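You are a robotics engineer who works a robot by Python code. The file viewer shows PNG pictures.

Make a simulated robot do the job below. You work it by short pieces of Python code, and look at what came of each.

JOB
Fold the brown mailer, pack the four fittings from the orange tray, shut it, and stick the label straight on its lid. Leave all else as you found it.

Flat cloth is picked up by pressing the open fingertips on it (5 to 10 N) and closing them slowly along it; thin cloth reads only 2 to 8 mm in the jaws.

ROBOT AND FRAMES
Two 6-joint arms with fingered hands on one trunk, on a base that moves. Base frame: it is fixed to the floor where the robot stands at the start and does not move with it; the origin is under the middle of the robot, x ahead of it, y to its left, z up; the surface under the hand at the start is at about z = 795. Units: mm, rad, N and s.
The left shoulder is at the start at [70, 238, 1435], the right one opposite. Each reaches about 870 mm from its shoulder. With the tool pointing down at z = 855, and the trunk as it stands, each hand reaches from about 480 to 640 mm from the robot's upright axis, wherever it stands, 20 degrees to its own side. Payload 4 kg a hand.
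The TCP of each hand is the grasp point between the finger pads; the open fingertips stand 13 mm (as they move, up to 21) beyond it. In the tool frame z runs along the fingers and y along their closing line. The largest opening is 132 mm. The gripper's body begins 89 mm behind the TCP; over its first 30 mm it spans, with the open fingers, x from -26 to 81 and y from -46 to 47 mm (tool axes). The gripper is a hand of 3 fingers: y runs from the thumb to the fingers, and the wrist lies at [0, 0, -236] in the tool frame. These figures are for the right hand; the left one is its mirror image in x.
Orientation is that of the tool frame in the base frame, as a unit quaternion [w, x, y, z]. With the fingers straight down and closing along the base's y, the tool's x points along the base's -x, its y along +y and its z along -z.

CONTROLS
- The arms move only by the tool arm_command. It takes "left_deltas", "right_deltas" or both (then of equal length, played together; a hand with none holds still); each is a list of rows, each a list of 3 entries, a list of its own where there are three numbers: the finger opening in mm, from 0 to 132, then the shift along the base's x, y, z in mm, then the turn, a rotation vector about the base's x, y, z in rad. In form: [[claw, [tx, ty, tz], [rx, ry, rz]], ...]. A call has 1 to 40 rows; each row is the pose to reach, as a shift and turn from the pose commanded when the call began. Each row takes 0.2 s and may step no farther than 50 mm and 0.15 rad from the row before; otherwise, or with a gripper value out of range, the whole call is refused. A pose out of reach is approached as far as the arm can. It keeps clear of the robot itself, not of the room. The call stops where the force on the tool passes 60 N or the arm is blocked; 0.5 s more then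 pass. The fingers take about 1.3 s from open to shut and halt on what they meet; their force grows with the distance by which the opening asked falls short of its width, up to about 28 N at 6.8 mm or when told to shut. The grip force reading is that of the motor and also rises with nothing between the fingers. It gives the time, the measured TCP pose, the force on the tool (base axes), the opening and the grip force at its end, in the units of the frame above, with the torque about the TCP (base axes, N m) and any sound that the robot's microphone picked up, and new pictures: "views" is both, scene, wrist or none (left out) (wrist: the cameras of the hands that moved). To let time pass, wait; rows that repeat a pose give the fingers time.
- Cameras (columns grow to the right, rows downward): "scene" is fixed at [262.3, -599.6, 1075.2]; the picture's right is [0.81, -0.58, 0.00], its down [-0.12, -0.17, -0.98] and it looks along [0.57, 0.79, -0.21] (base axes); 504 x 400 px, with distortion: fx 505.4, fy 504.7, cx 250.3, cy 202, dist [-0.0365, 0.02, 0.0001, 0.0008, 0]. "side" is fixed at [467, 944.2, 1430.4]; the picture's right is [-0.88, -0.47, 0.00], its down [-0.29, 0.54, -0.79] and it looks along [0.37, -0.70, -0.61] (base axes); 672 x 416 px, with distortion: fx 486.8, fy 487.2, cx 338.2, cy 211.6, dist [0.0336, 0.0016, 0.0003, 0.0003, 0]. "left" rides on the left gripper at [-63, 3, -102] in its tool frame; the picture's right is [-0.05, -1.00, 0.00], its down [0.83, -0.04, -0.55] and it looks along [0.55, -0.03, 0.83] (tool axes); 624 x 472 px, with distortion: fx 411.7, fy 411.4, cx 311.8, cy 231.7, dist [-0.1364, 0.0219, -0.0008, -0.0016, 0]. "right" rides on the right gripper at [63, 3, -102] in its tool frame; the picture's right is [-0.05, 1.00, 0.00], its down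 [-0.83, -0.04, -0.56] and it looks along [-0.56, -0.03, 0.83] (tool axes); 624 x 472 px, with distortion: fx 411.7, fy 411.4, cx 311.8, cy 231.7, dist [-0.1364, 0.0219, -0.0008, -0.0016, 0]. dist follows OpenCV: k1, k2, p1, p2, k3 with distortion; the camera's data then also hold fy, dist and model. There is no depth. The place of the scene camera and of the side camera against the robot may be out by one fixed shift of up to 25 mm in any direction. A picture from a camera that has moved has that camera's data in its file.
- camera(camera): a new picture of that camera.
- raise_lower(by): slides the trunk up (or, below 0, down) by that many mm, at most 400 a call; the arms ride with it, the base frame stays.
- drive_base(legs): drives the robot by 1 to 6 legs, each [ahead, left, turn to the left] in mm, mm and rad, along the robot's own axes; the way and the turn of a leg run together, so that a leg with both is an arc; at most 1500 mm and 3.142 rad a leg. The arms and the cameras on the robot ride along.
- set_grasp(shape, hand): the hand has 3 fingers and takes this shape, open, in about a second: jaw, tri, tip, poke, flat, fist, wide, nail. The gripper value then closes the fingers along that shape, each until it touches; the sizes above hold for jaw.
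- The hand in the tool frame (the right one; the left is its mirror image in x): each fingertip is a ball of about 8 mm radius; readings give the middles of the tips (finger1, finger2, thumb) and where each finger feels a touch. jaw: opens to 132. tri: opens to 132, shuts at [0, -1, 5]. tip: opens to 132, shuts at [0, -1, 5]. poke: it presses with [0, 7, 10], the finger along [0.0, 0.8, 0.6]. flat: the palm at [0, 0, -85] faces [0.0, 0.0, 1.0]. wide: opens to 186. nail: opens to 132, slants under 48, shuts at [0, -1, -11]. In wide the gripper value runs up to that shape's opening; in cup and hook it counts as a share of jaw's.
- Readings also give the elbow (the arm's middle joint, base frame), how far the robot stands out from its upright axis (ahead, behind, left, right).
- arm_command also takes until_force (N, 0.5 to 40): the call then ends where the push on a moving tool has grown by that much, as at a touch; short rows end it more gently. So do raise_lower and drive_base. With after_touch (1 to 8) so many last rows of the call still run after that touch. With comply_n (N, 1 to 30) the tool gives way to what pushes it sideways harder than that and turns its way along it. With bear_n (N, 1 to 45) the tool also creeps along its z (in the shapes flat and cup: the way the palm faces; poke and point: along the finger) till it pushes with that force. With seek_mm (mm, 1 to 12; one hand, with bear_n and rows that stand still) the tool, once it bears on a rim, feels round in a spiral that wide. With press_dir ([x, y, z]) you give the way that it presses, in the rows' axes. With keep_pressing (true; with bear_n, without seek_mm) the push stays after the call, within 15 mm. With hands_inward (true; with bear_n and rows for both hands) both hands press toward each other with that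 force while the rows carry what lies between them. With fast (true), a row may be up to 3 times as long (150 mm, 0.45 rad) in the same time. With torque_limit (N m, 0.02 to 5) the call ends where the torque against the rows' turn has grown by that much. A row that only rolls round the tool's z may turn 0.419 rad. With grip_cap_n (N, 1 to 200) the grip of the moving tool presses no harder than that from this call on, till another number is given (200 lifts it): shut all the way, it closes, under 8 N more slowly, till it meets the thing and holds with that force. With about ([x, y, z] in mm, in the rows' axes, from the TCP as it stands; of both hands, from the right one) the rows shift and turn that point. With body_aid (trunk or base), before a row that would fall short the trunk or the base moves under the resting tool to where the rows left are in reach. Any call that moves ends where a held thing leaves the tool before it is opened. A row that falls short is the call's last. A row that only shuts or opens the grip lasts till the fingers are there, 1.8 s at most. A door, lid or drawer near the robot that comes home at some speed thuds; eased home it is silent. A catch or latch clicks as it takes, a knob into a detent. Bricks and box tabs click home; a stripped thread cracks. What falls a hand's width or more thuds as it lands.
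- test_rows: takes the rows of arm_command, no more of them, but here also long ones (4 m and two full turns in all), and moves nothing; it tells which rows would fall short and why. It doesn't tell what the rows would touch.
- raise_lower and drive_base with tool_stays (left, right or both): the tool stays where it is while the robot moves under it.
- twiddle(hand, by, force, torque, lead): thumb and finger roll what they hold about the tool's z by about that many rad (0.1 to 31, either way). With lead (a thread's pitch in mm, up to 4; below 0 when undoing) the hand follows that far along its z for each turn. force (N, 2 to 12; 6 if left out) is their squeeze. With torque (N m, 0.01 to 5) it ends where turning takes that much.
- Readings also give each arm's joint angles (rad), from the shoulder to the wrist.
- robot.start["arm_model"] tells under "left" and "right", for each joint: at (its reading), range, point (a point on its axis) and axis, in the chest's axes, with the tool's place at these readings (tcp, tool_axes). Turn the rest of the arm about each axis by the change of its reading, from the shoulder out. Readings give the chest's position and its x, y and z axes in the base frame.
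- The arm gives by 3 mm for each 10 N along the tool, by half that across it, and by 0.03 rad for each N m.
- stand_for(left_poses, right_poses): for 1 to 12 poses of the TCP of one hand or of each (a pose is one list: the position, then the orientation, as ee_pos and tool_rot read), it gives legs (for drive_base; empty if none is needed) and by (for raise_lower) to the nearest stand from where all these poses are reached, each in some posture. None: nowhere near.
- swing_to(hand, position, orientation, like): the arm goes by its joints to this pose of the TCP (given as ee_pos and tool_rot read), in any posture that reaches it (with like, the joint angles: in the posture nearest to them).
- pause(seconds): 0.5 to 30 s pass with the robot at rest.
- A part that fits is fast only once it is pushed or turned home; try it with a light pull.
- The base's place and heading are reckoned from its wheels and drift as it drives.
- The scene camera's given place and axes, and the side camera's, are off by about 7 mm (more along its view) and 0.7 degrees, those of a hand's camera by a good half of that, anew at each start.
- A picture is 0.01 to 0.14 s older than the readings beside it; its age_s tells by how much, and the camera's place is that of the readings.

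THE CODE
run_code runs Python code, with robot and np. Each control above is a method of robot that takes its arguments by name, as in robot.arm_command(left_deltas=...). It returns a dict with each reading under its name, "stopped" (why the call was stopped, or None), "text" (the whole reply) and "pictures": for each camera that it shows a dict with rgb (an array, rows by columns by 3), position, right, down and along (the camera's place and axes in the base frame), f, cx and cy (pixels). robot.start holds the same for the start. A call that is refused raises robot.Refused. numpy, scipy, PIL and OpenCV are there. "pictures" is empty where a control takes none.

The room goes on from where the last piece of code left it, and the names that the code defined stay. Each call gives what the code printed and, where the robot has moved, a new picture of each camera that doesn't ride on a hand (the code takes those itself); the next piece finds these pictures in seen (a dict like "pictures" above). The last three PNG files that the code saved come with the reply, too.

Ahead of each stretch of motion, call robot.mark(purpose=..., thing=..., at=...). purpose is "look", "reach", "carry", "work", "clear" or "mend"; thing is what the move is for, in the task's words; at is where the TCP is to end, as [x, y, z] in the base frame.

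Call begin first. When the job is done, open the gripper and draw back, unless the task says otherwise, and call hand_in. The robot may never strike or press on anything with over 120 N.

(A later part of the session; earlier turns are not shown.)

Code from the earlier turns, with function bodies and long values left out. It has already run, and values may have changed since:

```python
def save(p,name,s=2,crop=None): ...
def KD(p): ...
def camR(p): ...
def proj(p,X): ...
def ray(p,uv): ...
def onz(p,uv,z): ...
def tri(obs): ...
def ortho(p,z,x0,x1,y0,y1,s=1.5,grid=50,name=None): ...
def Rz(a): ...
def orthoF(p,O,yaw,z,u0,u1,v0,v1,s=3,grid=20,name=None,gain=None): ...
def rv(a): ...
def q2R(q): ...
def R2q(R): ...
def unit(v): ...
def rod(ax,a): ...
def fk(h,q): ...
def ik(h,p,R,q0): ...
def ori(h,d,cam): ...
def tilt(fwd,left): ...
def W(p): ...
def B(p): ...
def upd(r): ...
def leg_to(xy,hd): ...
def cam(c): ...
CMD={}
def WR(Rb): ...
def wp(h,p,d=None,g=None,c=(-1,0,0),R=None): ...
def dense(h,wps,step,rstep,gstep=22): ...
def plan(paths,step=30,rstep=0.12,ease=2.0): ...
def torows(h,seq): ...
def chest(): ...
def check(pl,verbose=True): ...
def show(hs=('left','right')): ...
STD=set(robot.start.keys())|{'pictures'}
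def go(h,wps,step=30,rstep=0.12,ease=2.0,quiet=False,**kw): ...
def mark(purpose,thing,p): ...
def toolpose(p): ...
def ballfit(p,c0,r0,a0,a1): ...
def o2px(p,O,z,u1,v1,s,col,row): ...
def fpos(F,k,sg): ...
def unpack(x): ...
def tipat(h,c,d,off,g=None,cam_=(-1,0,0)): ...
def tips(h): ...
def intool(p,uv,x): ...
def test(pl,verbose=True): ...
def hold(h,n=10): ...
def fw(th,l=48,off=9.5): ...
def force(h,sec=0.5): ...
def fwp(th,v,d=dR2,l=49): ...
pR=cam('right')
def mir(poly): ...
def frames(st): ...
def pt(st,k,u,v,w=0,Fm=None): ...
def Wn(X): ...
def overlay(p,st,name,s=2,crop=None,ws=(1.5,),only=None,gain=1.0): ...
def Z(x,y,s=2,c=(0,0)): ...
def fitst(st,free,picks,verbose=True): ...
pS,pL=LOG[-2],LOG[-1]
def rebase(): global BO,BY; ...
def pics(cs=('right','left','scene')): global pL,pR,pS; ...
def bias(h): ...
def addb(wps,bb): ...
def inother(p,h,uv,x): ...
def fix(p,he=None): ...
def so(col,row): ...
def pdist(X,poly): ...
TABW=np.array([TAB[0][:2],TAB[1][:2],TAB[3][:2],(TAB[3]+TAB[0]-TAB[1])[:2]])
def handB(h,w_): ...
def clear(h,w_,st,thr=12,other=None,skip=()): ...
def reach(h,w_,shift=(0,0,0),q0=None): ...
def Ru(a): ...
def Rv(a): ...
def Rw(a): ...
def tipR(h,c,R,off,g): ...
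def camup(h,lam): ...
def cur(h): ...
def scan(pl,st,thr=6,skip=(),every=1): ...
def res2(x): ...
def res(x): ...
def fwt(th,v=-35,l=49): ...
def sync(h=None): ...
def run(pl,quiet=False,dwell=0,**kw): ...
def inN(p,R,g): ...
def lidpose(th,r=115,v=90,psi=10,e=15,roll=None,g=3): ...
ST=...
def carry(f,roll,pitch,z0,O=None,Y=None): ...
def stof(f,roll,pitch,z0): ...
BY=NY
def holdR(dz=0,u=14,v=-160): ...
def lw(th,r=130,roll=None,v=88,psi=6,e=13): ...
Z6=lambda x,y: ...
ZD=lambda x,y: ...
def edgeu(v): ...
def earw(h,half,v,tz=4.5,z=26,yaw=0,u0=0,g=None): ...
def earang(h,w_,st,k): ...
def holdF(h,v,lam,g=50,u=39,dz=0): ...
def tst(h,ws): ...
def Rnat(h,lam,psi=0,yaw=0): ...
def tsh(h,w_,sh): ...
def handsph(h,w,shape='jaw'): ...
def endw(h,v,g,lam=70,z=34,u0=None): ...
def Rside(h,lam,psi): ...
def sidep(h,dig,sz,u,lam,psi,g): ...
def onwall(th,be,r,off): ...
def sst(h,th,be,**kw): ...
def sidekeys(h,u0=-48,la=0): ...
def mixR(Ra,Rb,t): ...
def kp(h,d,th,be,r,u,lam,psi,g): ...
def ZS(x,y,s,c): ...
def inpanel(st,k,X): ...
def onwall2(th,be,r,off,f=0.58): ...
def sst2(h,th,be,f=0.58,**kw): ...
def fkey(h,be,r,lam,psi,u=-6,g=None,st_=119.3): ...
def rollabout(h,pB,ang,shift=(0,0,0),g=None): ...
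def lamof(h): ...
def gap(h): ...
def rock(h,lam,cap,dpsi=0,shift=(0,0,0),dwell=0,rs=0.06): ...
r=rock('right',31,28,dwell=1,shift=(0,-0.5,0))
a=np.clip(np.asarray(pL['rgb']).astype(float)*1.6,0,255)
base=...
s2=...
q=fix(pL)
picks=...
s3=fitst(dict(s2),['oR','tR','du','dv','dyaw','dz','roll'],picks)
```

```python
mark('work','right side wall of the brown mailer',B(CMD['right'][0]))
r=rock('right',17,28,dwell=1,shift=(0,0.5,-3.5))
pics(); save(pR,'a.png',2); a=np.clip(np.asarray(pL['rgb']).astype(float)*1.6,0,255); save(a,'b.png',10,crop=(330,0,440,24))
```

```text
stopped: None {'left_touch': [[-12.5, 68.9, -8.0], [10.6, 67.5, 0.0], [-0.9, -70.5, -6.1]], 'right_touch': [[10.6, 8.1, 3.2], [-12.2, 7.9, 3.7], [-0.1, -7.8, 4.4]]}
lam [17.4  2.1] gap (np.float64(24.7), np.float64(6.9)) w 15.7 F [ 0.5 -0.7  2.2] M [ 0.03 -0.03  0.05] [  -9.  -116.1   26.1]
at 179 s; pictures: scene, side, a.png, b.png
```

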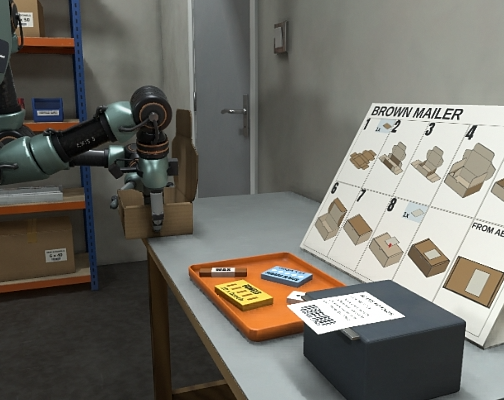

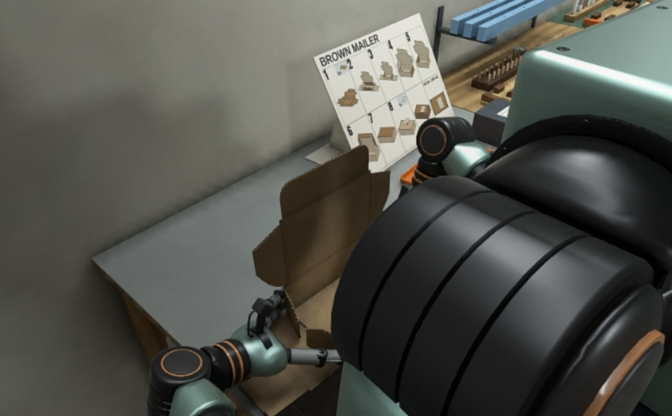

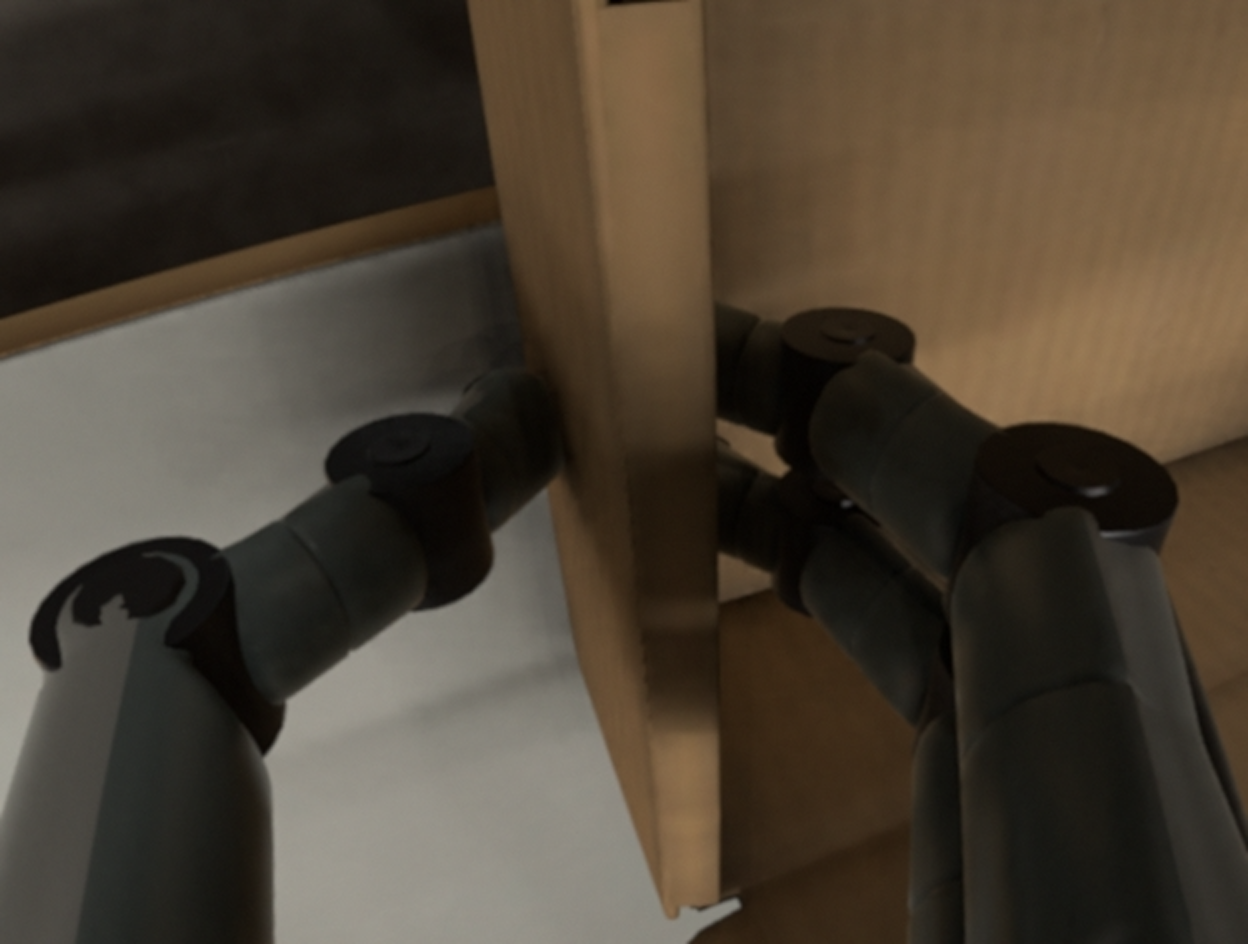

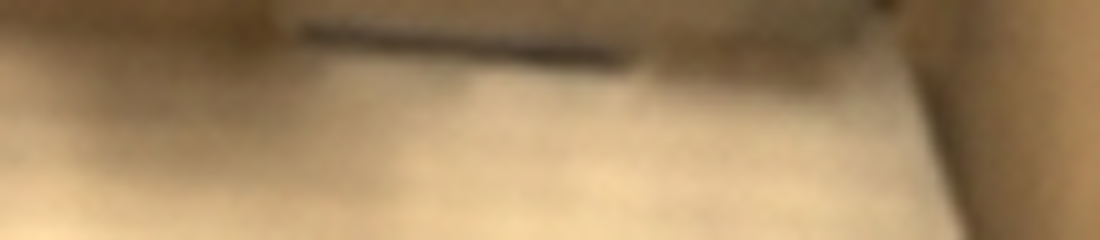

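```python
mark('work','right side wall of the brown mailer',B(CMD['right'][0]))
r=upd(robot.arm_command(right_deltas=[[0,[0,0,0],[0,0,0]]]*4,bear_n=25,press_dir=[0,0,-1])); sync('right')
print({k:v for k,v in r.items() if k not in STD and 'joints allow' not in k},r['stopped']); show(); print(gap('right'),tips('right'))
pics(); save(pR,'a.png',2); a=np.clip(np.asarray(pL['rgb']).astype(float)*1.6,0,255); save(a,'b.png',10,crop=(330,0,440,24))
```

```text
{'left_mean force': [1.04, 0.18, 0.13], 'left_touch': [[-12.4, 69.0, -8.4], [11.2, 68.8, -0.2], [-0.1, -70.1, -4.9]], 'right_mean force': [-2.84, -1.08, 16.63], 'right_touch': [[11.1, 8.1, 2.9], [-12.5, 9.2, 3.3], [0.6, -7.4, 3.0]]} None
left B [ 0.6 99.2 30.6] cmd [ 0.4 98.3 29. ] z [ 0.   -0.94 -0.34] F [ 0.4  0.1 -0.7] w 135.2 gf 0.9
right B [  -7.5 -105.6   28.1] cmd [  -6.8 -104.2   21.8] z [ 0.05  0.3  -0.95] F [-3.4 -2.5 21.7] w 17.2 gf 28.0
(np.float64(24.8), np.float64(7.2)) [[ -19.6  -91.6   27.3]
 [   5.5  -91.9   30.5]
 [  -7.6 -116.6   21.7]]
at 180 s; pictures: scene, side, a.png, b.png
```

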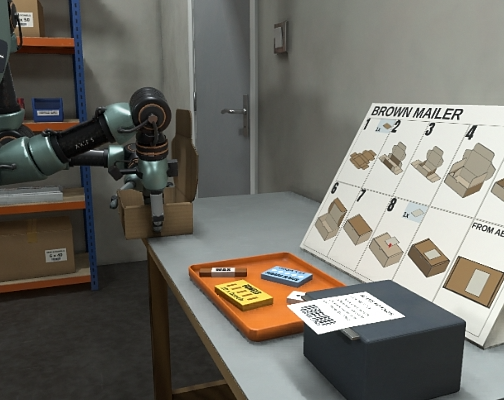

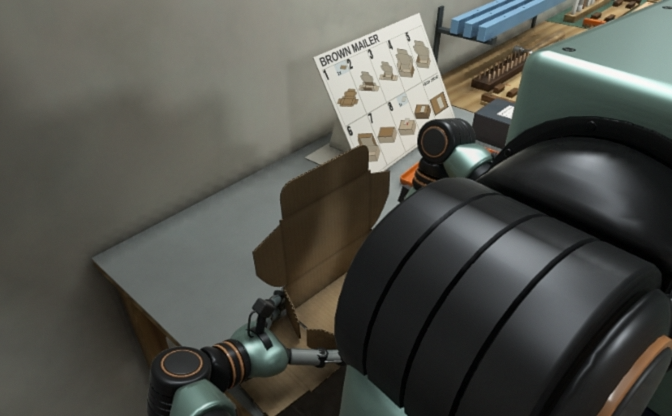

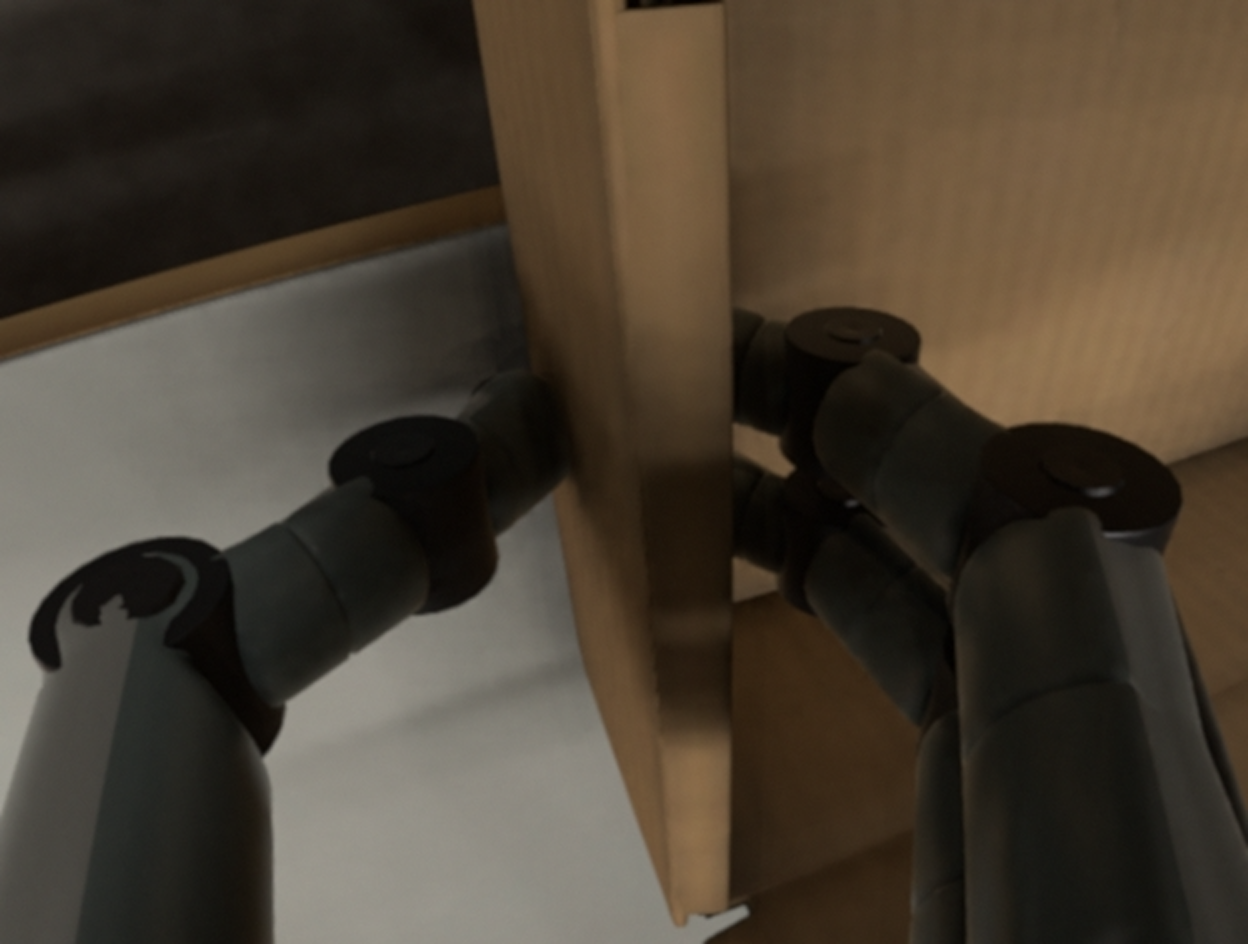

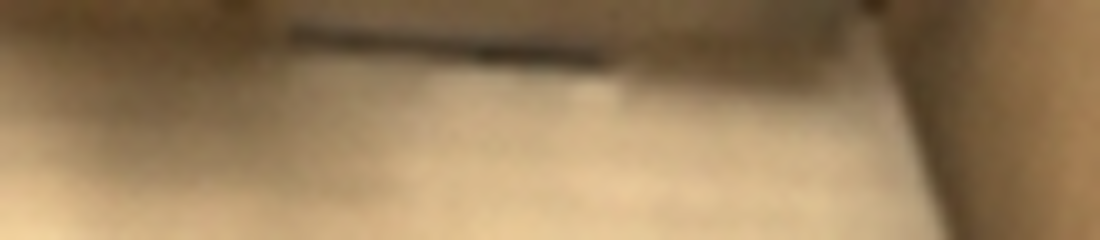

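```python
mark('work','right side wall of the brown mailer',B(CMD['right'][0]))
r=rock('right',27,28,shift=(0,-0.5,7.5),dwell=1)
a=np.clip(np.asarray(cam('left')['rgb']).astype(float)*1.6,0,255); save(a,'a.png',10,crop=(330,0,440,24))
r=rock('right',17,28,shift=(0,0.5,-3.0),dwell=1)
pics(); a=np.clip(np.asarray(pL['rgb']).astype(float)*1.6,0,255); save(a,'b.png',10,crop=(330,0,440,24)); save(pR,'c.png',2); show()
```

```text
stopped: None {'left_touch': [[-11.6, 69.3, -8.9], [11.0, 68.8, -0.6], [-1.0, -69.7, -6.5]], 'right_touch': [[11.1, 6.1, 1.4], [-12.3, 7.9, 1.9], [0.1, -3.9, 3.2]]}
lam [26.3  2. ] gap (np.float64(20.0), np.float64(5.8)) w 14.7 F [-0.8 -3.3  0.5] M [-0.13 -0.02  0.03] [  -8.5 -114.5   24. ]
stopped: None {'left_touch': [[-12.4, 69.3, -9.4], [10.4, 67.5, -0.8], [-0.8, -70.1, -6.9]], 'right_touch': [[11.0, 4.5, 2.0], [-11.7, 6.2, 2.9], [0.1, -4.2, 1.6]], 'heard': 'click, click'}
lam [17.6  2.3] gap (np.float64(19.6), np.float64(2.7)) w 14.2 F [-0.4 -3.3  8.7] M [-0.02  0.    0.01] [  -7.7 -114.3   23.5]
left B [ 1.  98.4 28.7] cmd [ 0.9 97.5 28.6] z [ 0.   -0.94 -0.34] F [ 0.5  3.5 -0.6] w 135.2 gf 0.4
right B [  -7.6 -106.    26.9] cmd [  -7.5 -105.1   24.3] z [ 0.05  0.3  -0.95] F [-0.4 -3.3  8.7] w 14.2 gf 28.1
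at 182 s; pictures: scene, side, a.png, b.png, c.png
```

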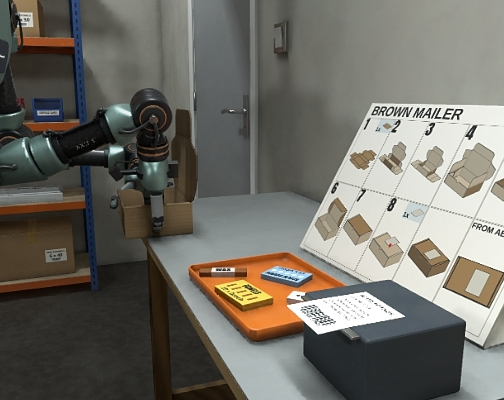

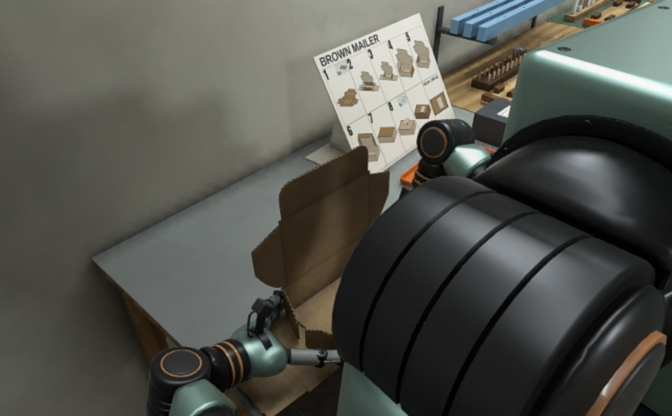

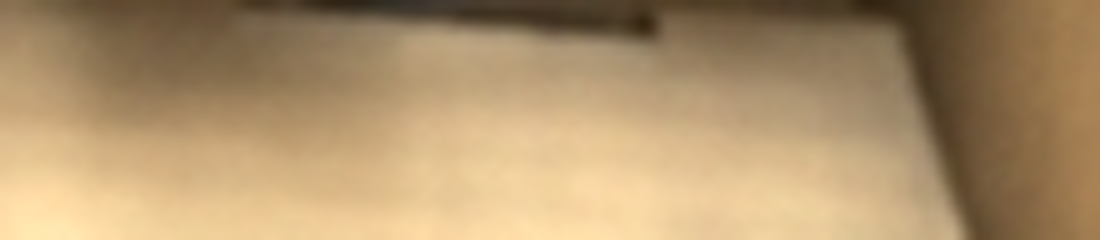

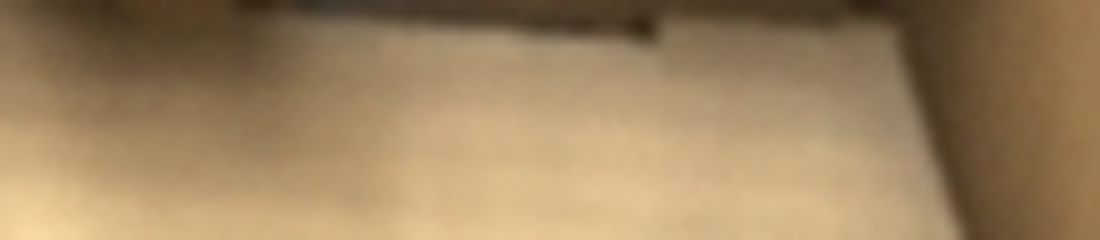

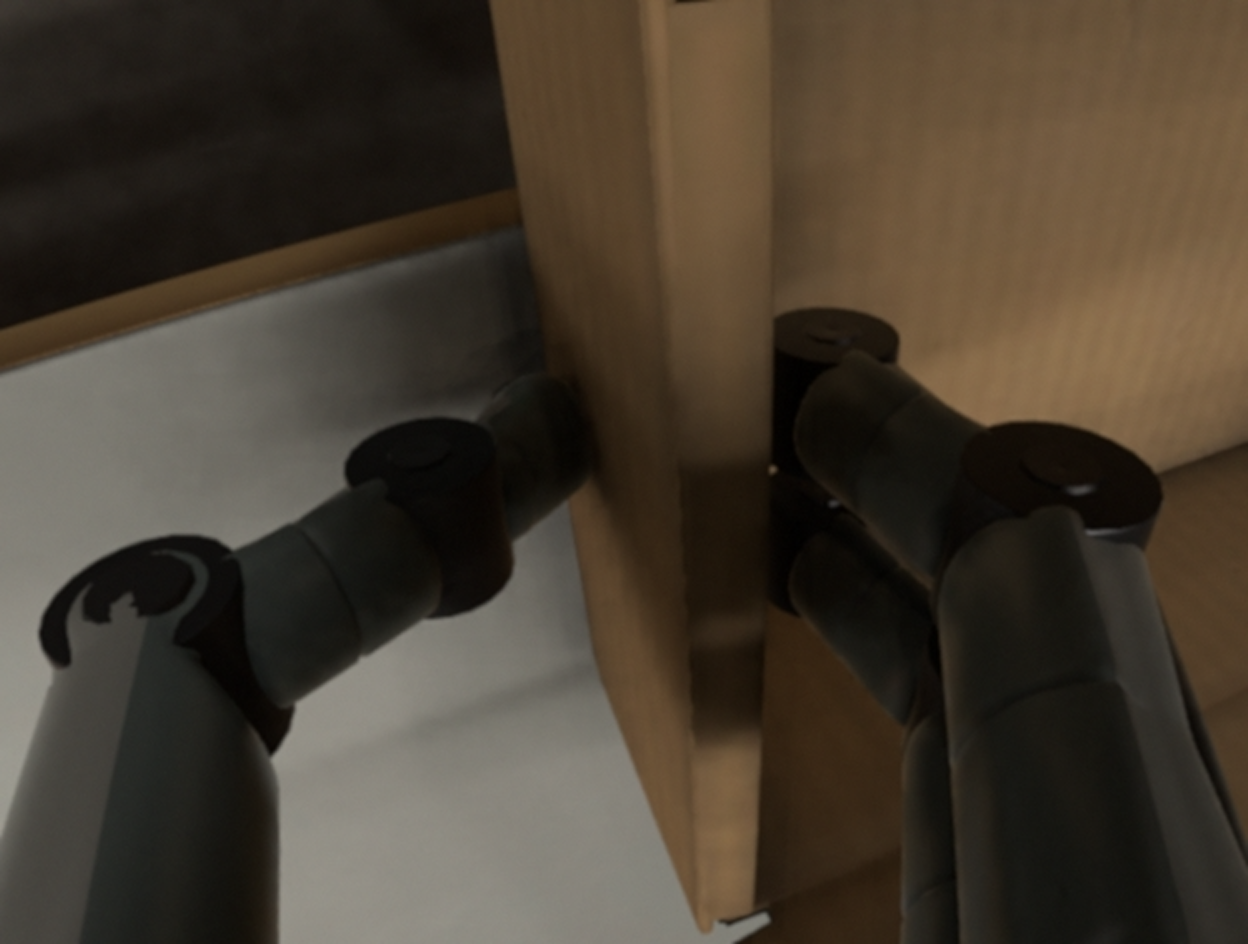

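```python
ST.update(du=1.5,dv=0.0,dyaw=-0.7,oR=90,tR=90,iR=90,eFR=90,eBR=90,F=88,Bk=87,eBL=70,eFL=70,oL=0,tL=0,iL=0)
print(TABW, [B(np.r_[p_,795.2]).round() for p_ in TABW])
ST0=dict(ST); ST.update(du=45,dv=42,dyaw=0)
wL0=sidep('left','t',onwall(-3.5,0,48,10.5)+[0,-2],-12,78,25,30); ztL=wL0[1][:,2]
for th,be,r_,lam,psi in [(0,0,48,78,25),(30,5,46,64,22),(60,10,45,50,18),(90,10,44,38,12)]:
    w_=kp('left','t',th,be,r_,-12,lam,psi,30); print(th,tsh('left',w_,(0,-80,0)))
for be,r_,lam,psi,g in [(57,59,20,10,18),(90,55,12,6,55),(135,48,5,4,38),(160,44,0,3,22),(180,40,25,3,10)]:
    w_=fkey('left',be,r_,lam,psi,-6,g); print(be,[tsh('left',w_,(0,d,0)) for d in(-60,-80,-100)])
print('R',[tsh('right',endw('right',99,140),(0,d,0)) for d in(-60,-80,-100)])
ST.update(ST0)
park=(wL0[0]-65*ztL+[0,0,12],wL0[1],30); print(B(park[0]),tsh('left',park,(0,0,0)),tsh('left',park,(0,-80,0)))
pL0,RL0,_=CMD['left']
wL=[(pL0+Rz(BY)@[0,3,1],RL0,172),(W((1,140,36)),RL0,172),(W((2,190,52)),mixR(RL0,park[1],0.2),120),(W((4,255,62)),mixR(RL0,park[1],0.6),60),(park[0]+Rz(BY)@[0,-8,22],mixR(RL0,park[1],0.92),30),park]
pR0,RR0,_=CMD['right']; zR=RR0[:,2]
wR=[(pR0+[0,0,2.5],RR0,38),(pR0-40*zR,RR0,42),(pR0-72*zR+Rz(BY)@[0,-6,0],RR0,46)]
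plL=plan({'left':wL},step=24,rstep=0.13,ease=1.5)['left']; plR=plan({'right':wR},step=16,ease=1.0)['right']; plR=plR+[plR[-1]]*(len(plL)-len(plR))
pl={'left':plL,'right':plR}; check(pl); print(test(pl))
for i in range(len(plL)): print(i,B(plL[i][0]).round(),round(plL[i][2]),clear('left',plL[i],ST,9),'|',round(plR[i][2]),clear('right',plR[i],ST,8))
```

```text
[[ 479.54851066 -334.78309321]
 [ 743.53648141  661.98818972]
 [1203.10910647  545.89598553]
 [ 939.12113572 -450.8752974 ]] [array([  -7., -782.,    0.]), array([-38., 249.,   0.]), array([435., 269.,   0.]), array([ 467., -762.,    0.])]
0 ok(0.67,1.21,-1.22)
30 ok(0.92,1.67,-0.89)
60 ok(1.01,2.00,-0.86)
90 ok(0.58,2.12,-1.48)
57 ['ok(0.05,2.12,-1.96)', 'ok(0.16,2.12,-1.93)', 'ok(0.27,2.12,-1.89)']
90 ['JNT(-0.07,2.02,-2.00)', 'ok(0.03,2.03,-2.00)', 'ok(0.12,2.03,-1.98)']
135 ['JNT(-0.16,1.93,-1.96)', 'JNT(-0.08,1.94,-1.97)', 'JNT(0.01,1.95,-1.97)']
160 ['JNT(-0.21,1.88,-1.95)', 'JNT(-0.13,1.90,-1.96)', 'JNT(-0.05,1.91,-1.97)']
180 ['ok(0.21,1.86,-1.76)', 'ok(0.29,1.86,-1.74)', 'ok(0.36,1.85,-1.70)']
R ['ok(-0.01,1.18,-1.63)', 'ok(-0.05,1.19,-1.61)', 'ok(-0.10,1.19,-1.60)']
[  3.96612542 317.20206733  30.94525105] ok(0.70,1.42,-1.09) ok(0.80,1.18,-1.28)
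left rows 17 min margin 0.52 at 15, err 0.0, max dq 0.20 q [-0.36  0.7   0.    1.42  2.34 -1.09 -2.09]
right rows 17 min margin 0.00 at 4, err 20.4, max dq 0.08 q [ 0.1  -0.    0.    2.03  0.4  -2.01 -1.41]
right hand would fall short: row 5, 6, 7, 8, 9, 10, 11, 12, 13, 14, 15, 16, 17 (row 5: joint 5 at its end (1 is at the shoulder); short by 9.0 mm and 0.0 rad; the last pose is in reach with the trunk moved by 50.0 mm; with body_aid the robot looks for a place from which the rows are in reach)
left 
False
0 [ 1. 98. 29.] 149 {'F': (3, 'th_0'), 'Bk': (0, 'f1_0'), 'eBL': (0, 'f1_0'), 'eFL': (3, 'th_0')} | 10 {'floor': (6, 'th_0tip'), 'eBR': (4, 'f2_0tip'), 'eFR': (0, 'th_0tip'), 'oR': (-3, 'th_0tip'), 'iR': (1, 'f2_0tip'), 'table': (7, 'th_0tip')}
1 [  1. 100.  30.] 171 {} | 29 {'oR': (6, 'th_0tip'), 'table': (6, 'th_0tip')}
2 [  1. 119.  32.] 172 {} | 39 {}
3 [  1. 145.  37.] 167 {} | 40 {}
4 [  1. 166.  44.] 147 {} | 42 {'tR': (6, 'f2_0tip'), 'iR': (5, 'f2_0tip')}
5 [  2. 185.  51.] 126 {} | 44 {}
6 [  2. 201.  54.] 111 {} | 45 {}
7 [  3. 214.  57.] 100 {} | 46 {}
8 [  3. 227.  59.] 88 {} | 46 {}
9 [  4. 239.  61.] 76 {} | 46 {}
10 [  4. 251.  62.] 64 {} | 46 {}
11 [  4. 265.  62.] 55 {} | 46 {}
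12 [  4. 279.  61.] 47 {} | 46 {}
13 [  4. 294.  58.] 40 {} | 46 {}
14 [  4. 306.  54.] 32 {} | 46 {}
15 [  4. 315.  40.] 30 {} | 46 {}
16 [  4. 317.  31.] 30 {} | 46 {}
at 182 s; pictures: scene, side
```

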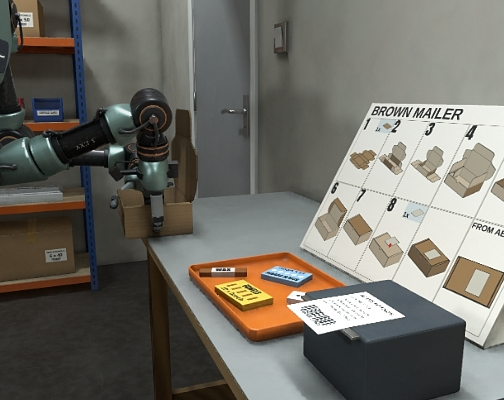

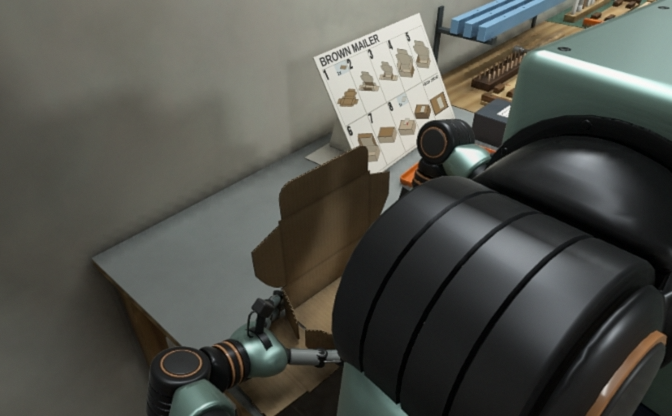

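```python
wE=endw('right',104,186); Rm=WR(Rside('right',24,12))
wR=[(pR0+[0,0,3],RR0,36),(W((-8,-108,60)),mixR(RR0,Rm,0.5),42),(W((-8,-114,92)),Rm,44),(W((-8,-150,92)),mixR(Rm,wE[1],0.3),50),(W((-3,-182,62)),mixR(Rm,wE[1],0.7),90),(W((1,-172,40)),mixR(Rm,wE[1],0.96),150),(W((1.5,-140,34)),wE[1],186),wE]
plR=plan({'right':wR},step=22,rstep=0.13,ease=1.0)['right']; plL=plan({'left':wL},step=22,rstep=0.11,ease=1.5)['left']
n=max(len(plL),len(plR)); plR=plR+[plR[-1]]*(n-len(plR)); plL=plL+[plL[-1]]*(n-len(plL))
pl={'left':plL,'right':plR}; check(pl); print(test(pl))
for i in range(n): print(i,B(plL[i][0]).round(),round(plL[i][2]),clear('left',plL[i],ST,9),'|',B(plR[i][0]).round(),round(plR[i][2]),clear('right',plR[i],ST,10))
```

```text
left rows 23 min margin 0.52 at 18, err 0.0, max dq 0.17 q [-0.36  0.7   0.    1.42  2.34 -1.09 -2.09]
right rows 23 min margin 0.06 at 6, err 0.0, max dq 0.15 q [ 0.18  0.24  0.    1.28  1.45 -1.69 -0.15]
True
0 [ 1. 98. 29.] 149 {'F': (3, 'th_0'), 'Bk': (0, 'f1_0'), 'eBL': (0, 'f1_0'), 'eFL': (3, 'th_0')} | [  -7. -105.   25.] 11 {'floor': (6, 'th_0tip'), 'eBR': (4, 'f2_0tip'), 'eFR': (1, 'th_0tip'), 'oR': (-3, 'th_0tip'), 'iR': (1, 'f2_0tip'), 'table': (7, 'th_0tip')}
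1 [  1. 100.  30.] 170 {} | [  -7. -105.   27.] 32 {'oR': (8, 'th_0tip'), 'table': (6, 'th_0tip')}
2 [  1. 115.  32.] 172 {} | [  -8. -106.   41.] 39 {}
3 [  1. 139.  36.] 172 {} | [  -8. -109.   66.] 42 {}
4 [  1. 157.  41.] 155 {} | [  -8. -113.   90.] 44 {}
5 [  2. 174.  47.] 138 {} | [  -8. -119.   92.] 45 {}
6 [  2. 189.  52.] 121 {} | [  -8. -127.   92.] 46 {}
7 [  2. 201.  54.] 111 {} | [  -8. -137.   92.] 48 {}
8 [  3. 213.  57.] 101 {} | [  -8. -146.   92.] 49 {}
9 [  3. 223.  59.] 91 {} | [  -8. -153.   92.] 53 {}
10 [  3. 233.  60.] 82 {} | [  -7. -160.   89.] 60 {}
11 [  4. 242.  61.] 72 {} | [  -5. -167.   84.] 67 {}
12 [  4. 253.  62.] 62 {} | [  -4. -174.   78.] 74 {}
13 [  4. 264.  62.] 55 {} | [  -4. -179.   71.] 81 {}
14 [  4. 276.  61.] 49 {} | [  -3. -182.   64.] 87 {}
15 [  4. 288.  59.] 43 {} | [  -3. -182.   58.] 100 {}
16 [  4. 299.  57.] 37 {} | [  -2. -180.   52.] 116 {}
17 [  4. 308.  53.] 31 {} | [  -1. -177.   46.] 132 {}
18 [  4. 315.  38.] 30 {} | [   1. -173.   40.] 148 {}
19 [  4. 317.  31.] 30 {} | [   2. -158.   36.] 169 {}
20 [  4. 317.  31.] 30 {} | [   2. -136.   34.] 186 {}
21 [  4. 317.  31.] 30 {} | [   2. -115.   34.] 186 {}
22 [  4. 317.  31.] 30 {} | [   2. -104.   34.] 186 {}
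at 182 s; pictures: scene, side
```

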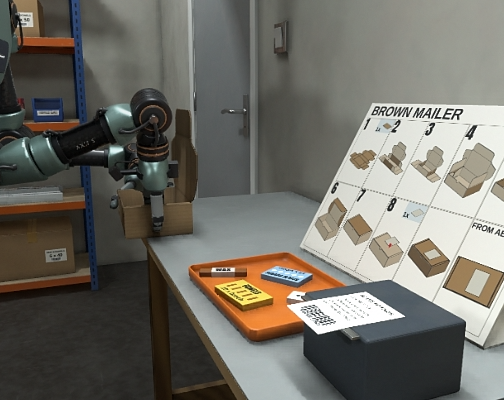

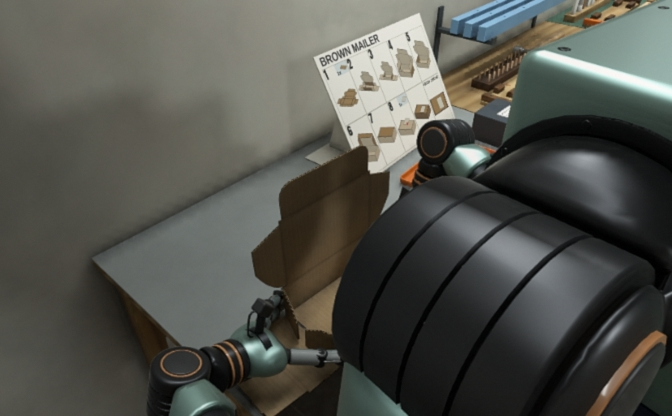

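```python
wR[0]=(pR0+[0,0,3],RR0,38)
CMD['right'][2]=36; CMD['left'][2]=170
plR=[(pR0+[0,0,2],RR0,36)]+plan({'right':wR},step=22,rstep=0.13,ease=1.0)['right']; plL=[(pL0,RL0,170)]+plan({'left':wL},step=22,rstep=0.11,ease=1.5)['left']
n=max(len(plL),len(plR)); plR=plR+[plR[-1]]*(n-len(plR)); plL=plL+[plL[-1]]*(n-len(plL))
pl={'left':plL,'right':plR}; check(pl)
mark('reach','right end of the brown mailer',B(wE[0]))
r=run(pl)
pics(); overlay(pR,ST,'a.png',2,ws=(-1.5,)); overlay(pL,ST,'b.png',2,ws=(1.5,),only=['floor','oL','tL','iL','eFL','eBL'])
```

```text
left rows 22 min margin 0.52 at 17, err 0.0, max dq 0.17 q [-0.36  0.7   0.    1.42  2.34 -1.09 -2.09]
right rows 22 min margin 0.06 at 3, err 0.0, max dq 0.15 q [ 0.18  0.24  0.    1.28  1.45 -1.69 -0.15]
t 186.8
left B [  4.7 318.3  31.4] cmd [  4.  317.2  30.9] z [ 0.43 -0.88 -0.19] F [ 0.5  0.1 -0.5] w 29.0 gf 0.0
right B [  -0.2 -102.5   32.7] cmd [   1.5 -104.    34. ] z [ 0.01  0.94 -0.34] F [0.3 0.2 0.5] w 184.4 gf 0.2
at 187 s; pictures: scene, side, a.png, b.png
```

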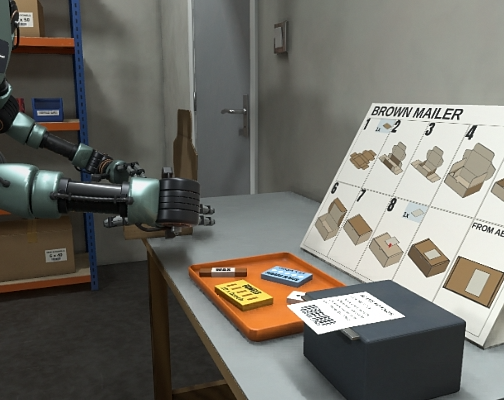

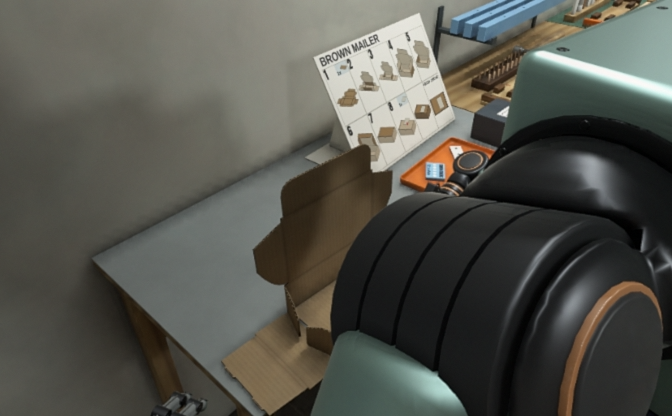

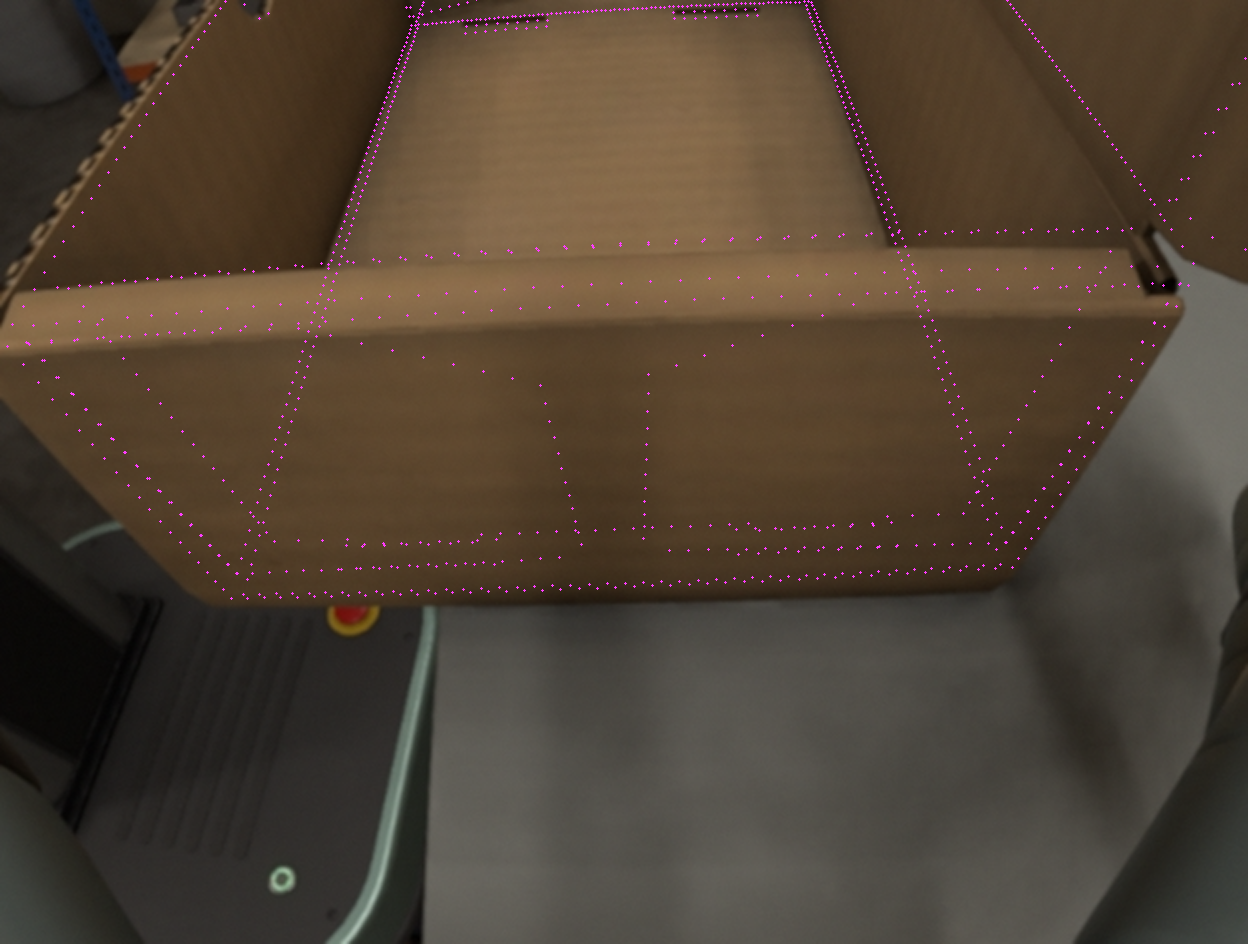

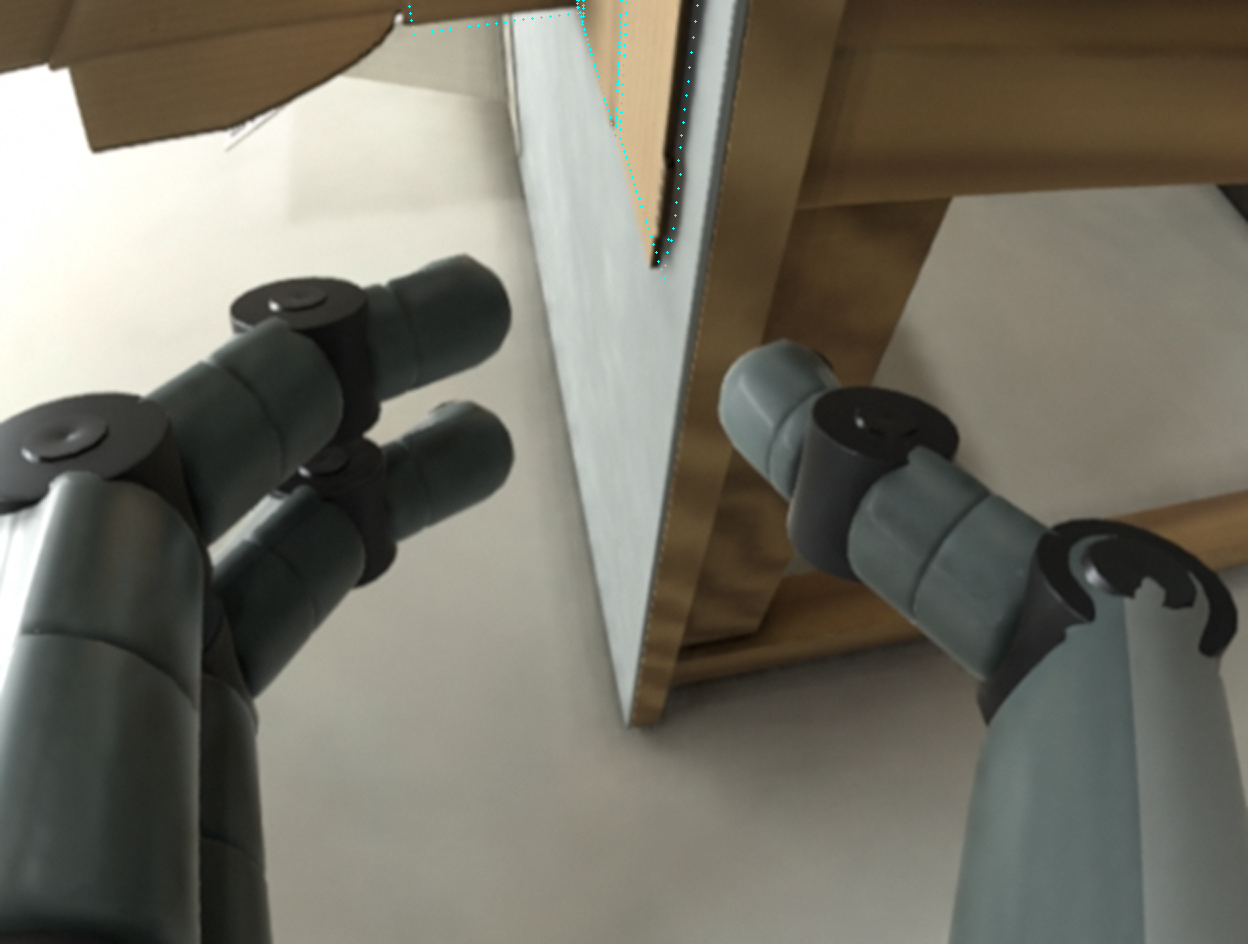

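```python
pD=cam('side')
picks=[(pR,'oR',(67.7,-172.2,-1.5),Z(1185,312)),(pR,'oR',((-67.7,-115,-1.5),(-67.7,-170,-1.5)),Z(30,437)),(pR,'oR',((-67.7,-115,-1.5),(-67.7,-170,-1.5)),Z(170,575)),(pR,'oR',((67.7,-115,-1.5),(67.7,-170,-1.5)),Z(1030,550)),
(pR,'oR',((-60,-172.2,-1.5),(60,-172.2,-1.5)),Z(30,352)),(pR,'oR',((-60,-172.2,-1.5),(60,-172.2,-1.5)),Z(600,324)),(pR,'tR',((-60,-178.8,-1.5),(60,-178.8,-1.5)),Z(600,255)),
(pR,'floor',(-21.3,104.3,1.5),Z(547,15)),(pR,'floor',(21.3,104.3,1.5),Z(674,8)),(pR,'lid',(128.8,-97.5,1.5),Z(1143,226)),(pR,'F',((-128.8,-100,-1.5),(-128.8,100,-1.5)),Z(40,228)),(pR,'F',((-128.8,-100,-1.5),(-128.8,100,-1.5)),Z(185,35)),
(pL,'iL',(60.6,239,1.5),Z(651,266)),(pL,'wL',(232.8,150.8,1.5),Z(92,152)),(pL,'wL',(186,150.8,1.5),Z(232,125))]
st=fitst(dict(ST,oL=2),['du','dv','dyaw','F','Bk','oL'],picks)
q=fix(pL)
for px in [(738,60),(712,230),(683,410),(655,570)]: print('L edge',B(onz(q,Z(*px),795.2)).round(1))
q=fix(pD)
for px in [(93,259),(150,320),(200,369),(240,407)]: print('side edge',B(onz(q,px,795.2)).round(1))
overlay(pD,st,'a.png',4,crop=(150,280,350,416),only=['iL','oL','tL','eFL','eBL'])
```

```text
{'du': -0.1, 'dv': -3.4, 'dyaw': -1.1, 'F': 84.9, 'Bk': 87.7, 'oL': 1.1} res [-0.2 -1.3 -4.5 -2.2 -0.6 -4.3 -1.4 -4.5 -2.   0.2 -1.5  0.  -4.6  6.4
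 -0.8  1.6  0.   0.8 -1.   1.4  0.2  2.1]
L edge [ -8.3 256.9   0. ]
L edge [ 30.3 258.5   0. ]
L edge [ 93.5 260.5   0. ]
L edge [197.5 262.2   0. ]
side edge [434.3 267.9   0. ]
side edge [221.3 267.3   0. ]
side edge [ 80.7 262.    0. ]
side edge [-12.8 257.1   0. ]
at 187 s; pictures: a.png
```

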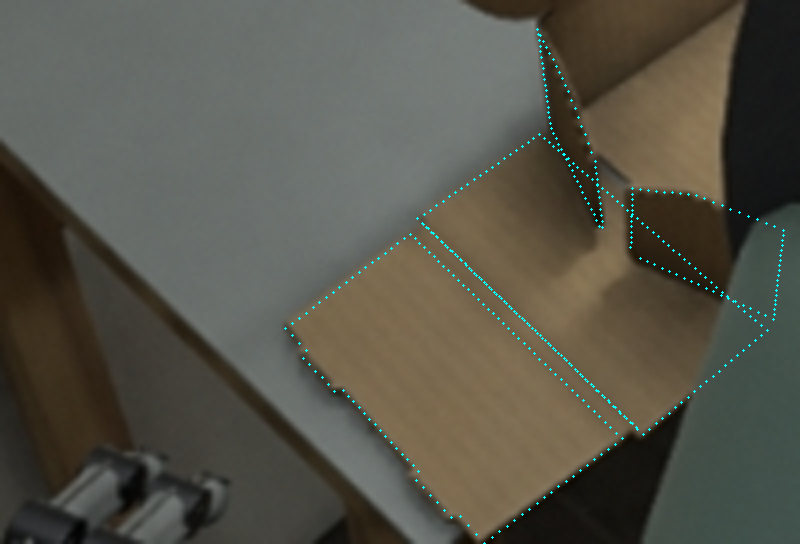

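```python
ST.update(st); ST.update(oL=1)
w_=endw('right',99,126,z=33)
pl=plan({'right':[endw('right',99.5,150,z=33),w_]},step=10,ease=0.5)
mark('reach','right end of the brown mailer',B(w_[0]))
r=run(pl,dwell=3,grip_cap_n=20); print(tips('right'))
ST.update(du=45,dv=52,dyaw=0)
w_=endw('right',99,126,z=33); d=w_[0]-CMD['right'][0]; w_=(np.r_[w_[0][:2],CMD['right'][0][2]],w_[1],126)
pl=plan({'right':[w_]},step=14,ease=1.5); check(pl)
mark('carry','brown mailer',B(w_[0]))
r=run(pl); print(tips('right'))
pics(); overlay(pR,ST,'a.png',2,ws=(-1.5,)); overlay(pL,ST,'b.png',2,ws=(1.5,),only=['floor','oL','tL','iL','eFL','eBL'])
```

```text
stopped: None {'left_mean force': [0.06, -0.03, -0.13], 'right_mean force': [0.1, -0.19, 0.06], 'right_touch': [[12.6, 67.0, -12.2], [-10.5, 66.4, -2.8], [0.1, -69.3, -6.7]]}
t 189.4
right B [-1.000e-01 -1.025e+02  3.330e+01] cmd [-1.000e-01 -1.024e+02  3.300e+01] z [ 0.01  0.94 -0.34] F [ 0.4 -0.9  0.6] w 127.4 gf 6.8
[[  74.   -96.    44.4]
 [  73.2 -103.9   21.3]
 [ -76.3  -98.6   31.8]]
right rows 7 min margin 0.32 at 0, err 0.0, max dq 0.03 q [ 0.31  0.09  0.    1.13  1.29 -1.66 -0.17]
stopped: None {'right_touch': [[11.6, 67.5, -9.7], [-10.7, 66.7, -2.7], [0.6, -68.7, -7.0]]}
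t 191.3
right B [ 44.9 -47.1  33.7] cmd [ 45.  -47.   33.3] z [-0.    0.94 -0.34] F [-0.4  0.2  0.1] w 127.7 gf 8.7
[[118.8 -39.4  44.6]
 [118.4 -45.9  20.5]
 [-31.3 -44.5  32.3]]
at 191 s; pictures: scene, side, a.png, b.png
```

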